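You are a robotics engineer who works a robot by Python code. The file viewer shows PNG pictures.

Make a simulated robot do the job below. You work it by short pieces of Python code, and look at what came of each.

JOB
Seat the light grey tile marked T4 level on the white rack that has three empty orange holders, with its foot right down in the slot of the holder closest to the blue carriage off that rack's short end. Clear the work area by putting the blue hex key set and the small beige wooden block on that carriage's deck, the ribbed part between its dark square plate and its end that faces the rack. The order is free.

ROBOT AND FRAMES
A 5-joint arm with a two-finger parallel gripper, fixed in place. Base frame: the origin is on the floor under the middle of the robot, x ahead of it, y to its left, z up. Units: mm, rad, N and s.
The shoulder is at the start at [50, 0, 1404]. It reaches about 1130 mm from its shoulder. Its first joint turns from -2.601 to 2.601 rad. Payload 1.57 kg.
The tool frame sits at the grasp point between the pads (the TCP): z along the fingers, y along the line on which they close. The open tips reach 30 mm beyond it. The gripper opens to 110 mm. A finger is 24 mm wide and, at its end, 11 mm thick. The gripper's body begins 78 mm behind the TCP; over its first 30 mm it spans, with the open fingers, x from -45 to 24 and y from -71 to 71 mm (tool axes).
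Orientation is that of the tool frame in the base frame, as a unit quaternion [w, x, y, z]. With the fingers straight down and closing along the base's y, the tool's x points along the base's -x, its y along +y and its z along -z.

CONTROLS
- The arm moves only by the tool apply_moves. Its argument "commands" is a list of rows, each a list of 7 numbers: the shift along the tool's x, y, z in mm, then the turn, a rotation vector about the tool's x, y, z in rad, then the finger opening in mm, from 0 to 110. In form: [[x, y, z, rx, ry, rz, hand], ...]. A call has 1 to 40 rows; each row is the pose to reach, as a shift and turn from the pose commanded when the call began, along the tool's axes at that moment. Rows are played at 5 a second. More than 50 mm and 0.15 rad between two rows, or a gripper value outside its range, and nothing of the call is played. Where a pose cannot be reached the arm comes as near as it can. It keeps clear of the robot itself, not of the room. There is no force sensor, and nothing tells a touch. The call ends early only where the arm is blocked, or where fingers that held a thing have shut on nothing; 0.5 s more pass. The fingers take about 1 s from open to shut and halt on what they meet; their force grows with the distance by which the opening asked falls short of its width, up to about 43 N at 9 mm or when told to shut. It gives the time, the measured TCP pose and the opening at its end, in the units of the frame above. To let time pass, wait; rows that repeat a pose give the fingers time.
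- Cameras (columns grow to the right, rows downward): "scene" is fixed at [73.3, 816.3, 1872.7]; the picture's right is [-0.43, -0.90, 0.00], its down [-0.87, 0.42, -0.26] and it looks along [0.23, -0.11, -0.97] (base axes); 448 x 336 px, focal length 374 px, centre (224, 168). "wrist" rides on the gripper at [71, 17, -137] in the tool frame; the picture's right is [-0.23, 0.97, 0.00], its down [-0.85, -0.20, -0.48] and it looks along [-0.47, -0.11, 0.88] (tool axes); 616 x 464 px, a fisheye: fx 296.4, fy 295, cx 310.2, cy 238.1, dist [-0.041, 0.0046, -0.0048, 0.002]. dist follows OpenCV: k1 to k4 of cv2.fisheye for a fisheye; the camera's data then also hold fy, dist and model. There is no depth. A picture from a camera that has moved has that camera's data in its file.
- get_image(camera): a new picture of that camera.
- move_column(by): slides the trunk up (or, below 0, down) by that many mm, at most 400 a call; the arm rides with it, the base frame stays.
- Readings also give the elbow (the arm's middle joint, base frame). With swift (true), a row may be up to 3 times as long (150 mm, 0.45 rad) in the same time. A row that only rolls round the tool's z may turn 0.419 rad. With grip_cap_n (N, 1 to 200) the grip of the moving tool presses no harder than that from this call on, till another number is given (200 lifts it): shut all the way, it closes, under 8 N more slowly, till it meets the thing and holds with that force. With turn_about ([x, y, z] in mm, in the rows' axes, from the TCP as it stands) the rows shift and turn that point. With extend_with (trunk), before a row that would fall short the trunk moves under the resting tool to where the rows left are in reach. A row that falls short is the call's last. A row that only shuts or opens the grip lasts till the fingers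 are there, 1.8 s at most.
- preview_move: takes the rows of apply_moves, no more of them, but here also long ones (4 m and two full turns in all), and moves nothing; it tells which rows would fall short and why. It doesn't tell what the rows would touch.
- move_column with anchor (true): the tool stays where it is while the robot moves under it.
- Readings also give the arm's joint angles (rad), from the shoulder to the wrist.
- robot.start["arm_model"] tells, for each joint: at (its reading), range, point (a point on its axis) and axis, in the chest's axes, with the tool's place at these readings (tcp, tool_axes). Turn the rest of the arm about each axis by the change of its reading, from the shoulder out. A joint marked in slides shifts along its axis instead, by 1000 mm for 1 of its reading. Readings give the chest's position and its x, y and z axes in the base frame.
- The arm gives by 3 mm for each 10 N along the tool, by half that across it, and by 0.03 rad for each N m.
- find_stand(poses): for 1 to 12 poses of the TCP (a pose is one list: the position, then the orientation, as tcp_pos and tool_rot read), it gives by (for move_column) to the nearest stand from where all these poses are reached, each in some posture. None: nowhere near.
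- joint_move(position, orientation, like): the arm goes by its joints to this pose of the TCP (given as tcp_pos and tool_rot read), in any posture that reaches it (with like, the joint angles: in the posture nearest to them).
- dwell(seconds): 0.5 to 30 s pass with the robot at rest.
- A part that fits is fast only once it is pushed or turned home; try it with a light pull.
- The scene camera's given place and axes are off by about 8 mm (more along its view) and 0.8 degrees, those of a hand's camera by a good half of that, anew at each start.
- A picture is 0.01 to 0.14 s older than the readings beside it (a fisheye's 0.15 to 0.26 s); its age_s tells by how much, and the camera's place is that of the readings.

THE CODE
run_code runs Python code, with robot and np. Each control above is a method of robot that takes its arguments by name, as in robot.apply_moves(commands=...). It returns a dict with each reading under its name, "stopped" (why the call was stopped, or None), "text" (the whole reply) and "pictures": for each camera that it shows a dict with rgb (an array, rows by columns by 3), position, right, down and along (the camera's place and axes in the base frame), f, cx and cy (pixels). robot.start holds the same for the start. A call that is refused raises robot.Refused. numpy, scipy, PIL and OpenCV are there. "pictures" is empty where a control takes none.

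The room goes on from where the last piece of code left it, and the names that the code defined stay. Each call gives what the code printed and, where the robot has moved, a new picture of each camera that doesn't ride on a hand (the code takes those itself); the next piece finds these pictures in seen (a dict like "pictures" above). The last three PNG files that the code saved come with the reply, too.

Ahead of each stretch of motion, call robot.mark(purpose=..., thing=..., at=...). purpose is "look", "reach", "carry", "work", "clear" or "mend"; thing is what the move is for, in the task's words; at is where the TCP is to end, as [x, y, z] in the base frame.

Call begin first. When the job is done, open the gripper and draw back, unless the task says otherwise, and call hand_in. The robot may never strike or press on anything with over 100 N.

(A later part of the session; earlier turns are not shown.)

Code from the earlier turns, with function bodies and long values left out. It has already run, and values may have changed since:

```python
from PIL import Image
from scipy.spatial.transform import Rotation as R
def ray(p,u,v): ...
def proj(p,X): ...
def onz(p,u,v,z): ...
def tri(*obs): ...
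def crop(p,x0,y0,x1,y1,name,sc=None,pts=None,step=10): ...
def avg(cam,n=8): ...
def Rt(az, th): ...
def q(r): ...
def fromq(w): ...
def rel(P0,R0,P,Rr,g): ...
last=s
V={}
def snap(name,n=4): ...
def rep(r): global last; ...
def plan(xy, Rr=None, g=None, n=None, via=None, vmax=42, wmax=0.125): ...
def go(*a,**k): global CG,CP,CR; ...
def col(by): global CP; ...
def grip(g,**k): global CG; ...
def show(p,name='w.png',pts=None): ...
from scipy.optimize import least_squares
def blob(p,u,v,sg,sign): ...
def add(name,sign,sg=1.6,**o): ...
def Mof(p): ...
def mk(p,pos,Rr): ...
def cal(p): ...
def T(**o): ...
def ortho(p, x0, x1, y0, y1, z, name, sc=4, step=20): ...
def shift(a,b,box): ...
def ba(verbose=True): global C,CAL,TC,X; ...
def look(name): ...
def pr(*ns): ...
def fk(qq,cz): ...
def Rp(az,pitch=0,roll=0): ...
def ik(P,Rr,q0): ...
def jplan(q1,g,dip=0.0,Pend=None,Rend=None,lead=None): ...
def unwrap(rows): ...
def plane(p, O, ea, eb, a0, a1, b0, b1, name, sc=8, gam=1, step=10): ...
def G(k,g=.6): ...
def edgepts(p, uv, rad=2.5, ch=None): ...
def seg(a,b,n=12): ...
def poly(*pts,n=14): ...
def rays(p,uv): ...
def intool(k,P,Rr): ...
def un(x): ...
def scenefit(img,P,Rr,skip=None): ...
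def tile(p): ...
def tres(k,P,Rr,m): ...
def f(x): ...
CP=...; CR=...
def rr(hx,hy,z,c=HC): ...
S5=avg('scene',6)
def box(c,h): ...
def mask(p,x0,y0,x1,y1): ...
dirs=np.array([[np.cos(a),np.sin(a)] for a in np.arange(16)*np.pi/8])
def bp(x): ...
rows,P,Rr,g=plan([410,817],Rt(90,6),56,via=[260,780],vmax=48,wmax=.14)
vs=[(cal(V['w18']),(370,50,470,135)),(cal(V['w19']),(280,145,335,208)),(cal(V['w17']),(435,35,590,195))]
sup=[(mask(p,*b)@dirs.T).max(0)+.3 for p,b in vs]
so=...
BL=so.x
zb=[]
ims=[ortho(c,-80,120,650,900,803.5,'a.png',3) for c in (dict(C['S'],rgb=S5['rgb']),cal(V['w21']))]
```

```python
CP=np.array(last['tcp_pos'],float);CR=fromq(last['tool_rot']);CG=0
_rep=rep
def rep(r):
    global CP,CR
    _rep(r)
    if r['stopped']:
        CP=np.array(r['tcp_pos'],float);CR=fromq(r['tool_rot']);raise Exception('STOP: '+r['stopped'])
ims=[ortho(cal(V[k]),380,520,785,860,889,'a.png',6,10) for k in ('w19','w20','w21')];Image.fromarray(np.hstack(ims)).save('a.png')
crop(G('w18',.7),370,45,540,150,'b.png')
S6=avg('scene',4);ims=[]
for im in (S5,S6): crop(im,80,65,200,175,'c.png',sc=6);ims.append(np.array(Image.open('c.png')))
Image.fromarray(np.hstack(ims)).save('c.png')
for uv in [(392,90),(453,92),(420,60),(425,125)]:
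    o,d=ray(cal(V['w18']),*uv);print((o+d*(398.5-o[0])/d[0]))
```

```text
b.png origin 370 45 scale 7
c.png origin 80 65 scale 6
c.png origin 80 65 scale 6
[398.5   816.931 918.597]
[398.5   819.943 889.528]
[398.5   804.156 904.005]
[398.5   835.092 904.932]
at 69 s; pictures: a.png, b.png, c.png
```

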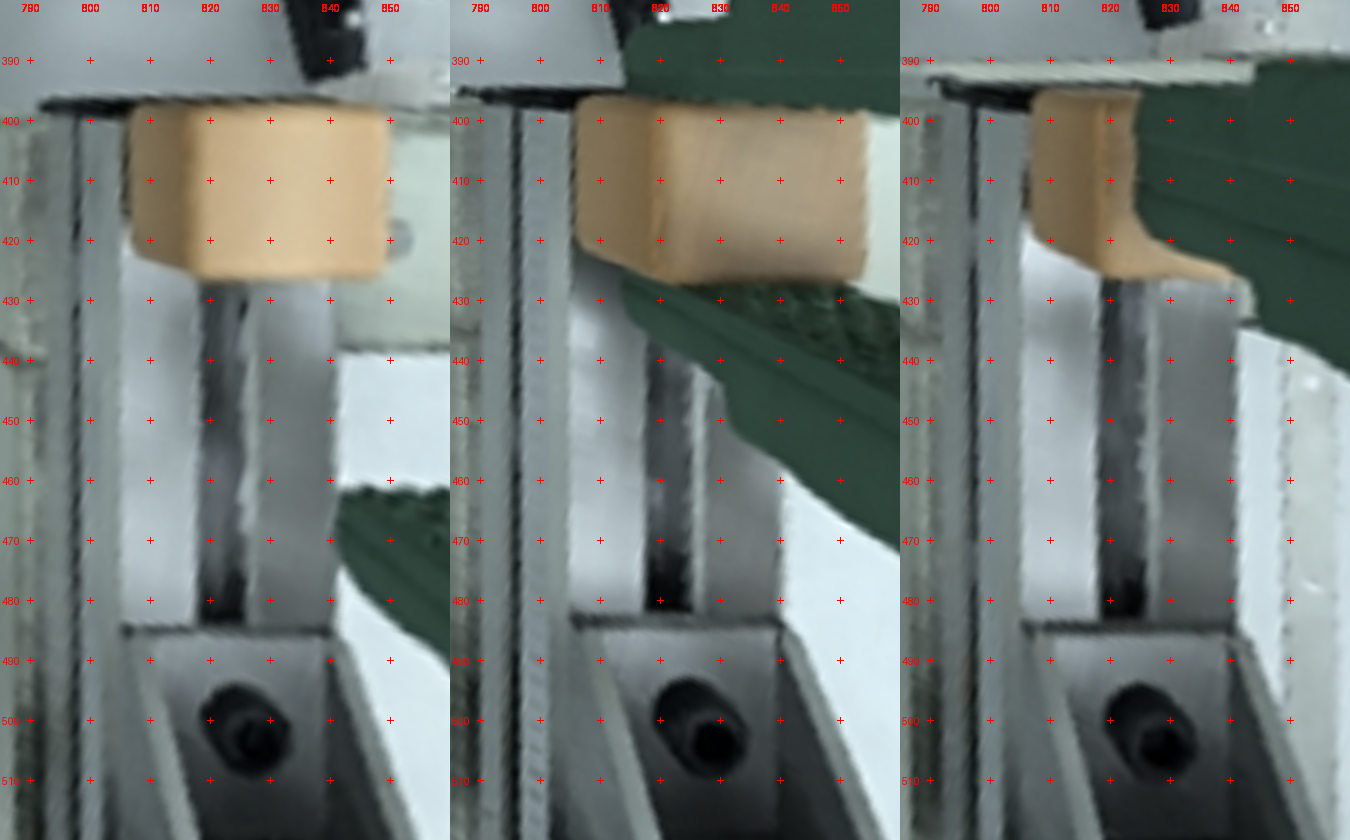

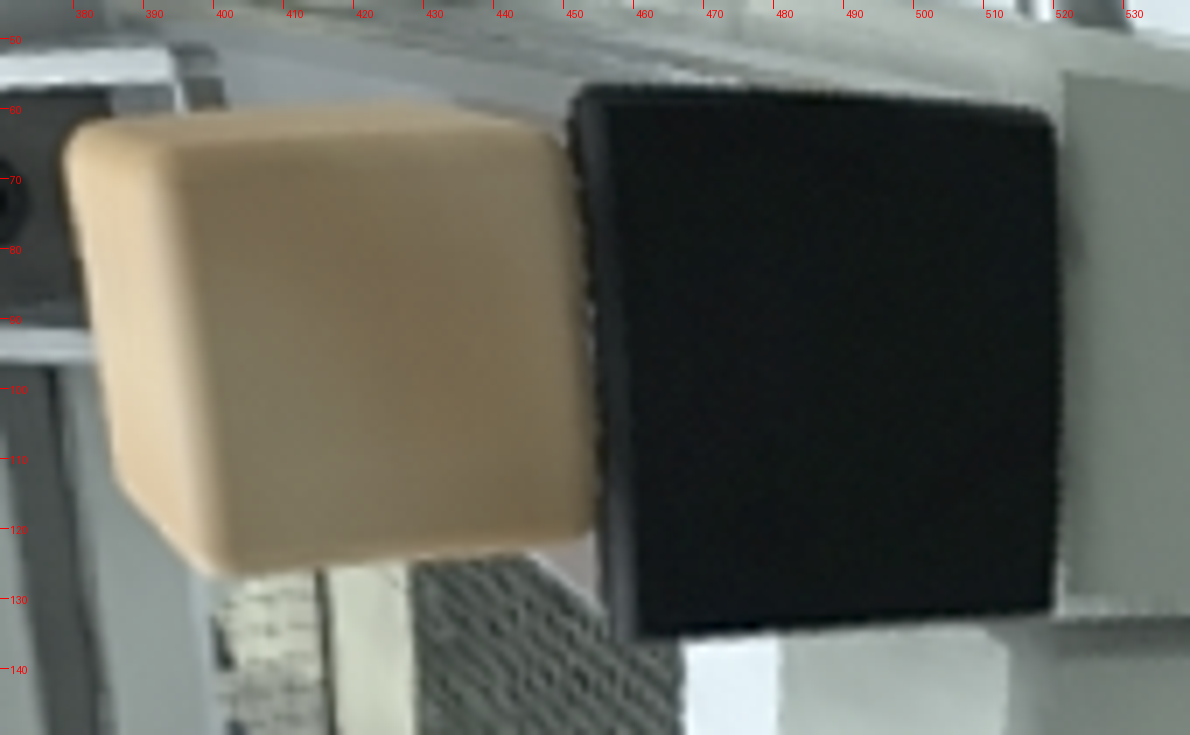

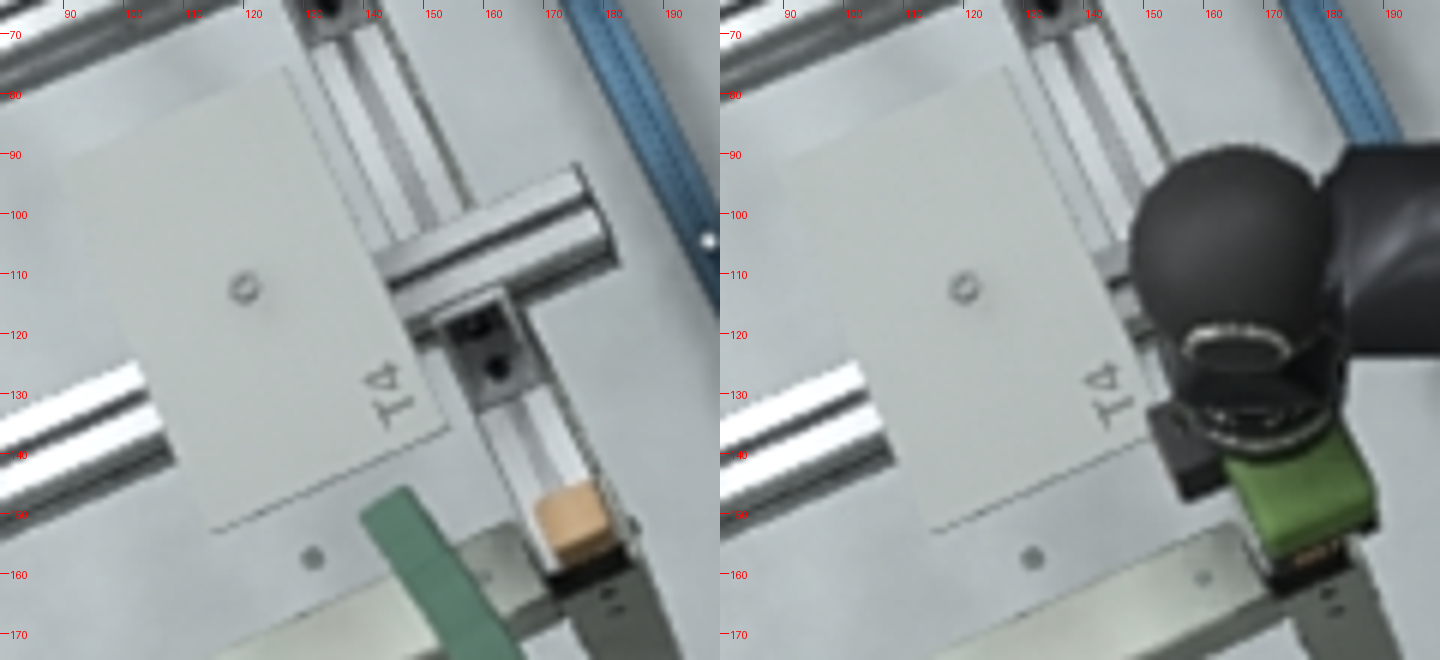

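```python
robot.mark(purpose='mend',thing='small beige wooden block',at=[409,819,924])
col(12)
go([408.5,818.5],Rt(90,6),52,n=3)
look('w22')
ims=[ortho(cal(V[k]),370,450,785,860,919,'a.png',7,10) for k in ('w19','w22')];Image.fromarray(np.hstack(ims)).save('a.png');show(V['w22'])
```

```text
t 70.0 tcp [404.8, 820.4, 958.0] cmd [403.5 819.2 962.3] rot err deg [ 0.08  0.25 -0.07] grip 0.0 q [-1.154, 0.0, 0.0, 0.356, 0.035, -1.496, -0.421] chest z 1194.6 stopped None
t 71.0 tcp [408.7, 821.0, 957.8] cmd [408.5 818.5 962.8] rot err deg [0.24 0.4  0.02] grip 52.1 q [-1.145, 0.0, 0.0, 0.353, 0.051, -1.477, -0.429] chest z 1194.4 stopped None
t 71.5 tcp [409.0, 821.2, 957.9] cmd [408.5 818.5 962.8] rot err deg [0.24 0.4  0.02] grip 52.1 q [-1.143, 0.0, 0.0, 0.353, 0.051, -1.475, -0.431] chest z 1194.5 stopped None
w.png origin 0 0 scale 2
at 71 s; pictures: scene, a.png, w.png
```

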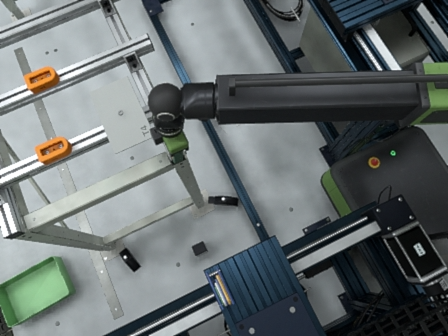

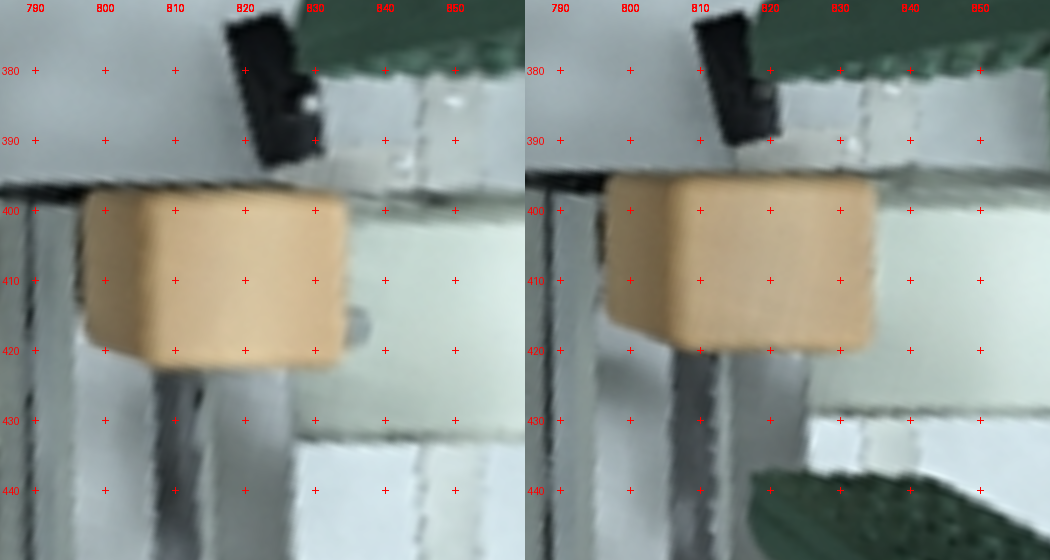

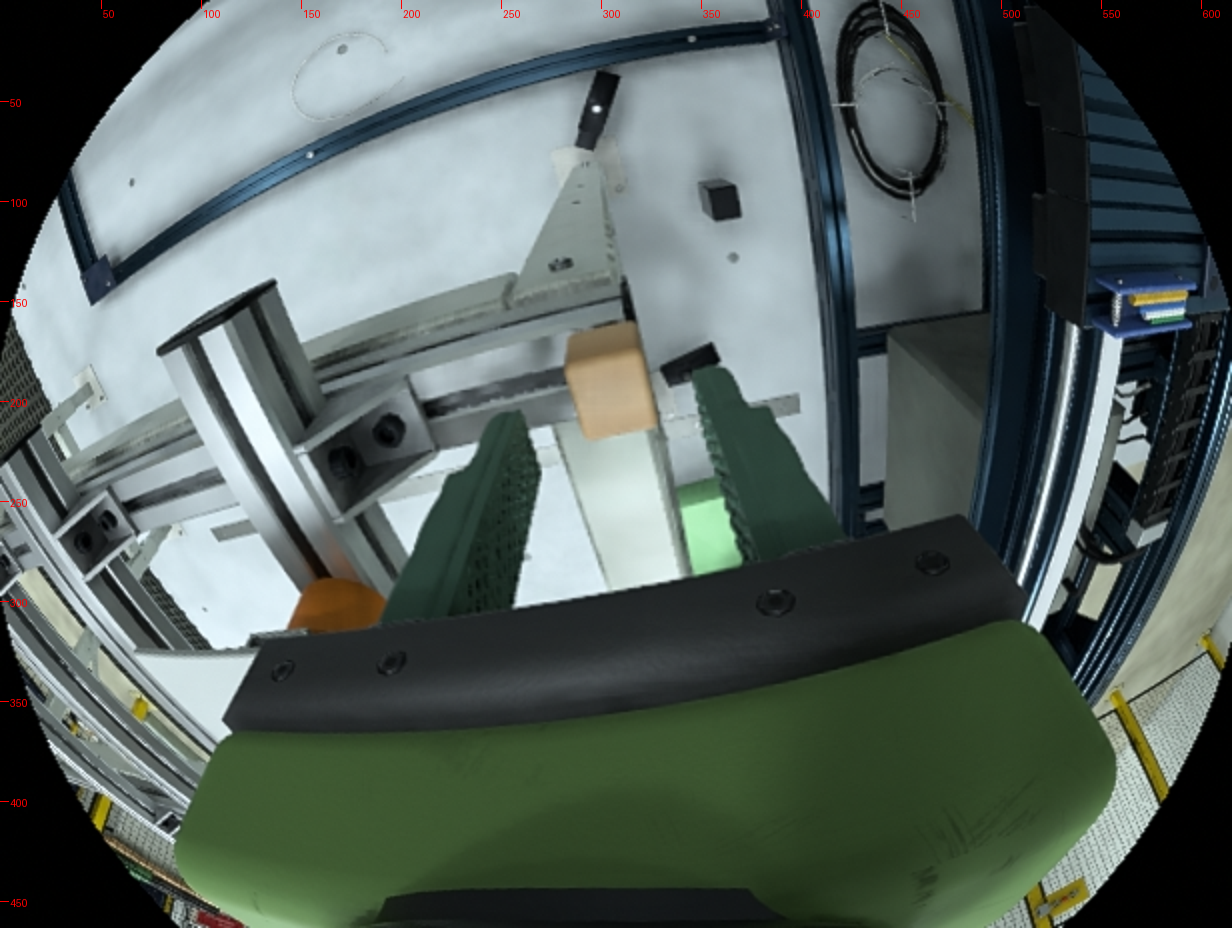

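```python
CP[2]=last['tcp_pos'][2]
robot.mark(purpose='mend',thing='small beige wooden block',at=[407.5,818,935])
go(CP[:2]+[-1.5,-3],n=1)
col(-33)
grip(0,grip_cap_n=200)
look('w23')
col(10)
look('w24')
Image.fromarray(np.hstack([V[k]['rgb'][120:300,200:400] for k in ('w20','w23','w24')])).resize((1500,450),Image.BICUBIC).save('a.png')
```

```text
t 72.1 tcp [408.5, 817.5, 958.1] cmd [407.  815.5 957.9] rot err deg [0.24 0.4  0.02] grip 52.1 q [-1.145, 0.0, 0.0, 0.349, 0.051, -1.475, -0.429] chest z 1194.5 stopped None
t 73.0 tcp [407.7, 816.9, 924.4] cmd [407.  815.5 924.9] rot err deg [0.24 0.4  0.02] grip 52.1 q [-1.145, 0.0, 0.0, 0.349, 0.051, -1.475, -0.429] chest z 1161.3 stopped None
t 73.8 tcp [408.4, 818.8, 925.8] cmd [407.  815.5 924.9] rot err deg [0.16 0.32 0.18] grip 24.9 q [-1.143, 0.0, 0.0, 0.349, 0.051, -1.475, -0.431] chest z 1161.7 stopped None
t 74.3 tcp [408.3, 818.8, 925.8] cmd [407.  815.5 924.9] rot err deg [0.16 0.32 0.02] grip 24.9 q [-1.145, 0.0, 0.0, 0.349, 0.051, -1.475, -0.429] chest z 1161.6 stopped None
t 75.2 tcp [405.9, 818.8, 935.5] cmd [407.  815.5 934.9] rot err deg [0.08 0.24 0.09] grip 24.9 q [-1.145, 0.0, 0.0, 0.349, 0.051, -1.477, -0.429] chest z 1172.1 stopped None
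t 75.7 tcp [407.2, 816.8, 937.8] cmd [407.  815.5 934.9] rot err deg [0.24 0.4  0.02] grip 24.9 q [-1.145, 0.0, 0.0, 0.349, 0.051, -1.477, -0.429] chest z 1172.6 stopped None
at 76 s; pictures: scene, a.png
```

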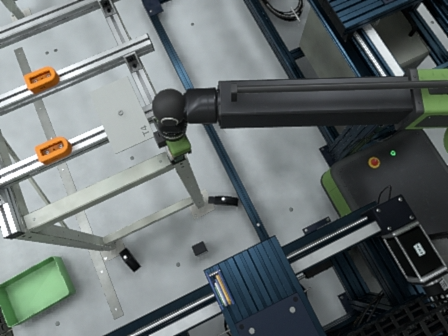

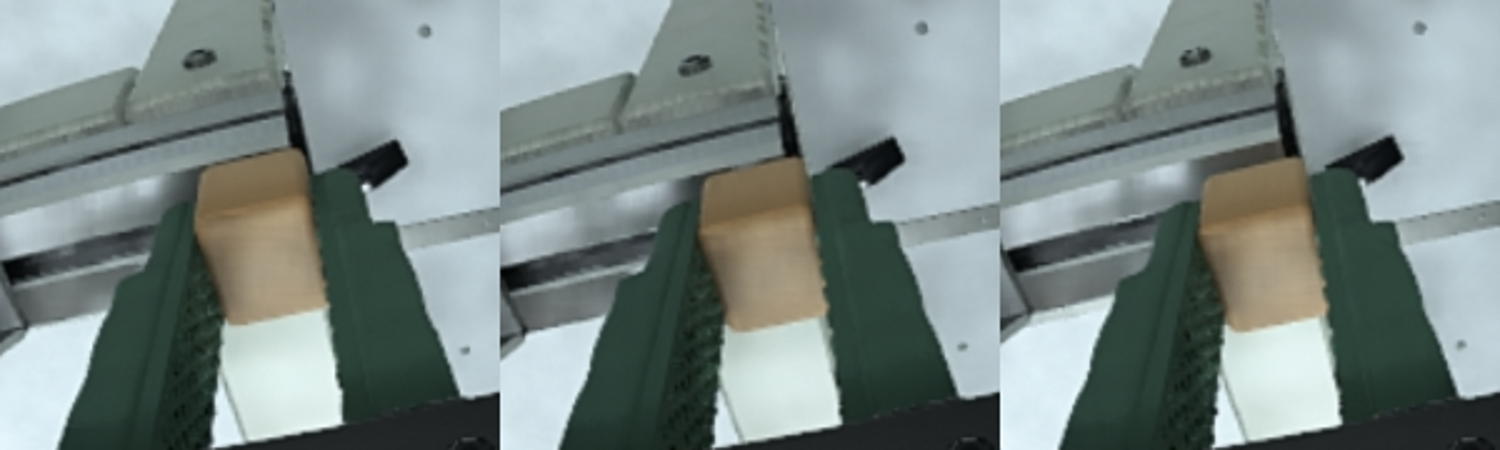

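```python
robot.mark(purpose='carry',thing='small beige wooden block',at=[24,752,839])
go([23,751],vmax=46)
assert 23.5<last['grip_width']<25.8
col(-96)
show(look('w25'))
```

```text
t 78.7 tcp [24.5, 753.6, 935.1] cmd [ 23.  751.  934.9] rot err deg [0.08 0.24 0.01] grip 24.9 q [-1.604, 0.0, 0.0, 0.209, 0.003, -1.463, 0.031] chest z 1172.6 stopped None
t 80.2 tcp [23.5, 753.0, 841.3] cmd [ 23.  751.  838.9] rot err deg [0.49 0.32 0.02] grip 24.9 q [-1.604, 0.0, 0.0, 0.208, 0.0, -1.459, 0.031] chest z 1077.5 stopped None
t 80.7 tcp [23.5, 753.0, 841.3] cmd [ 23.  751.  838.9] rot err deg [0.4  0.24 0.01] grip 24.9 q [-1.604, 0.0, 0.0, 0.208, 0.0, -1.459, 0.031] chest z 1077.6 stopped None
w.png origin 0 0 scale 2
at 81 s; pictures: scene, w.png
```

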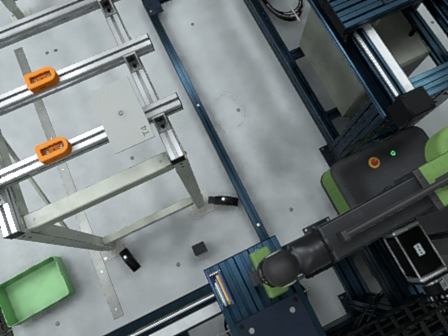

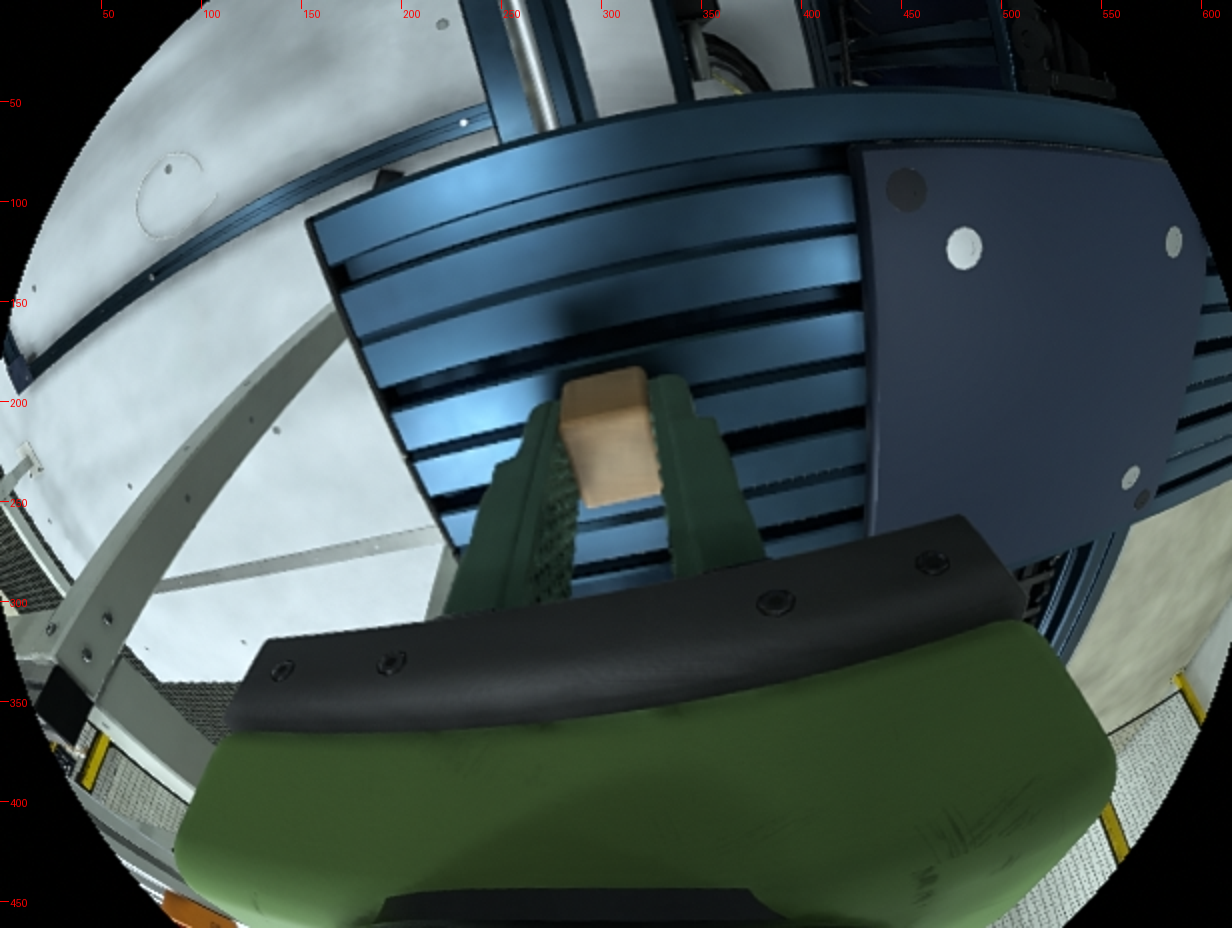

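```python
robot.mark(purpose='clear',thing='small beige wooden block',at=[24,752,1010])
grip(55)
col(170)
show(look('w26'));S7=avg('scene',6);show(S7,'a.png')
print('tile shift px',shift(S5,S7,(95,80,159,144)))
ortho(cal(V['w26']),-90,130,640,920,804,'b.png',4)
```

```text
t 81.4 tcp [25.2, 753.9, 839.5] cmd [ 23.  751.  838.9] rot err deg [0.4  0.24 0.01] grip 55.0 q [-1.604, 0.0, 0.0, 0.206, 0.0, -1.457, 0.033] chest z 1076.1 stopped None
t 83.8 tcp [23.4, 753.8, 1008.2] cmd [  23.   751.  1008.9] rot err deg [0.4  0.24 0.01] grip 55.0 q [-1.604, 0.0, 0.0, 0.208, 0.0, -1.459, 0.031] chest z 1247.2 stopped None
t 84.4 tcp [23.6, 753.6, 1008.2] cmd [  23.   751.  1008.9] rot err deg [0.4  0.24 0.01] grip 55.0 q [-1.604, 0.0, 0.0, 0.208, 0.0, -1.459, 0.031] chest z 1247.1 stopped None
w.png origin 0 0 scale 2
a.png origin 0 0 scale 3
tile shift px [ 0.03 -0.01]
at 84 s; pictures: scene, w.png, a.png, b.png
```

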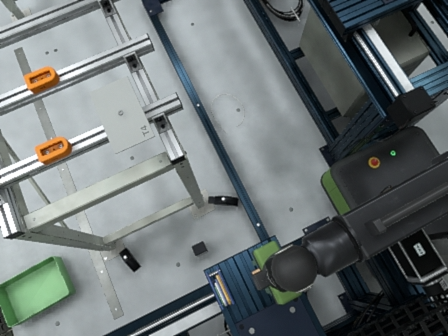

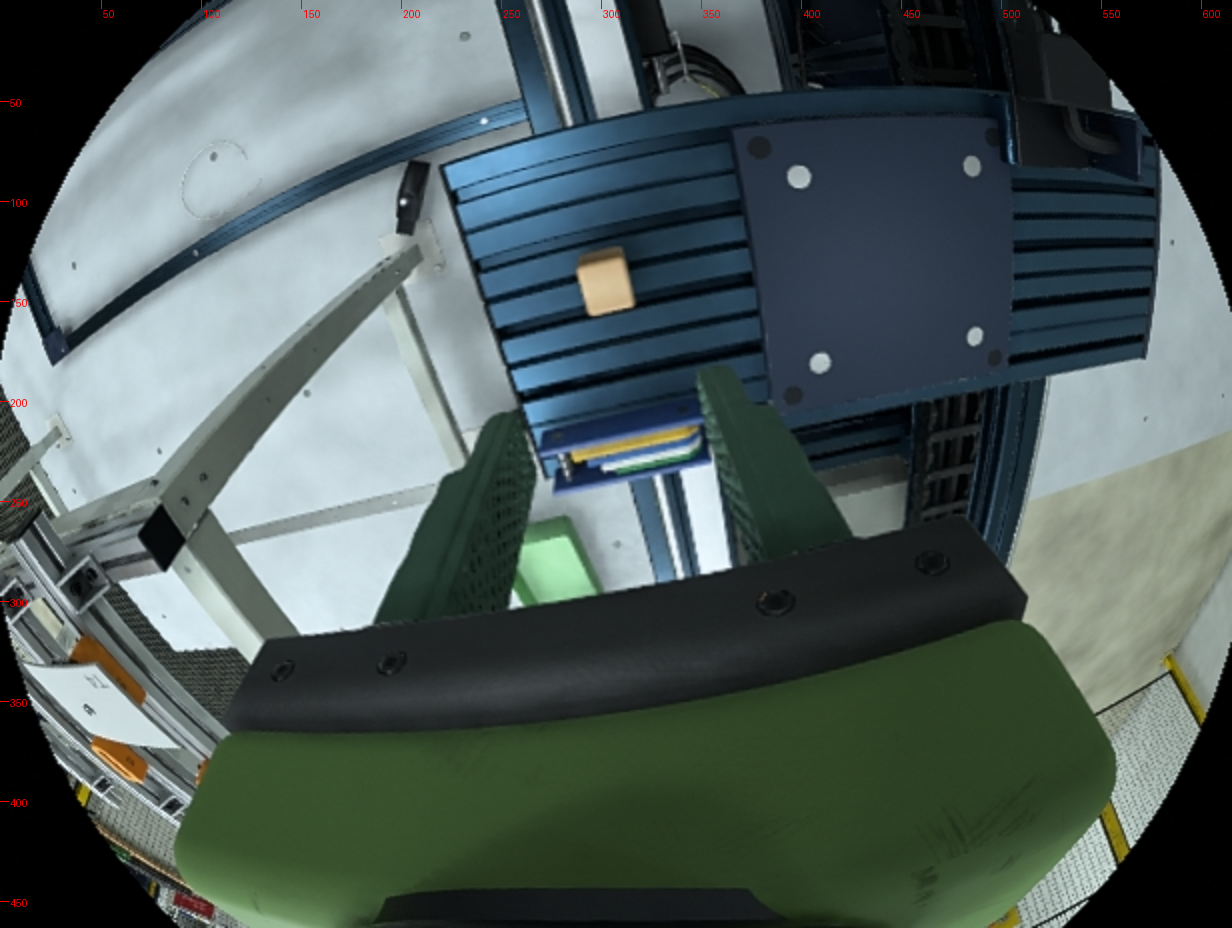

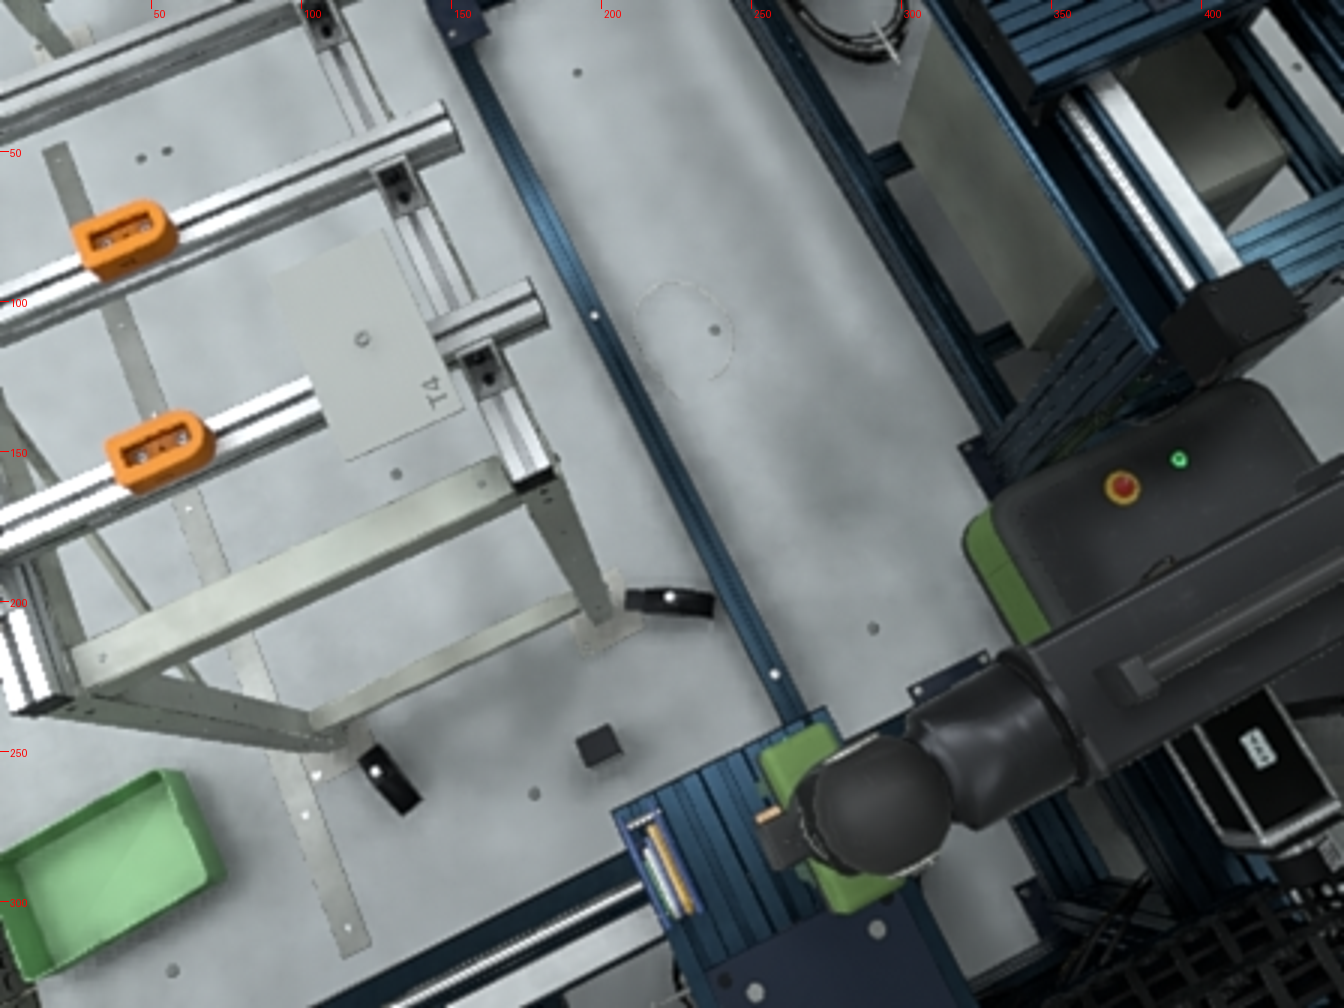

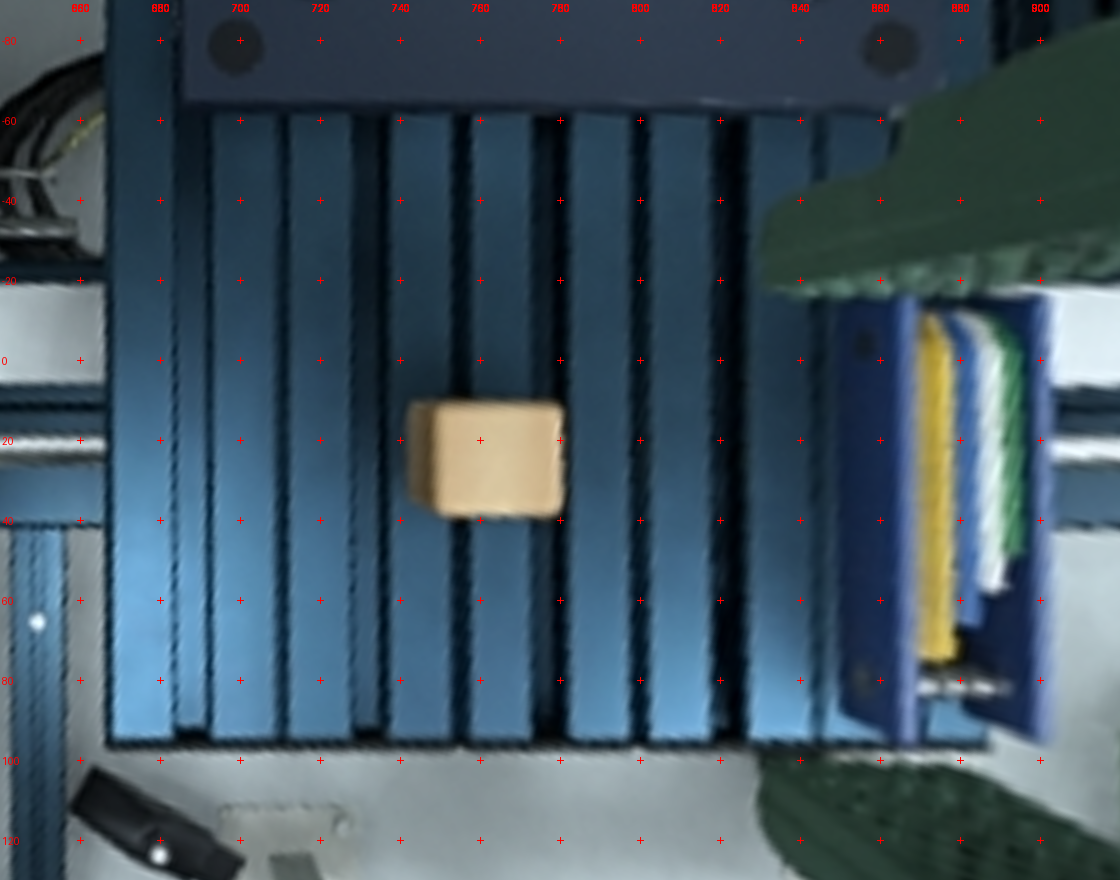

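Request:
hand_in()

```text
Handed in.
```

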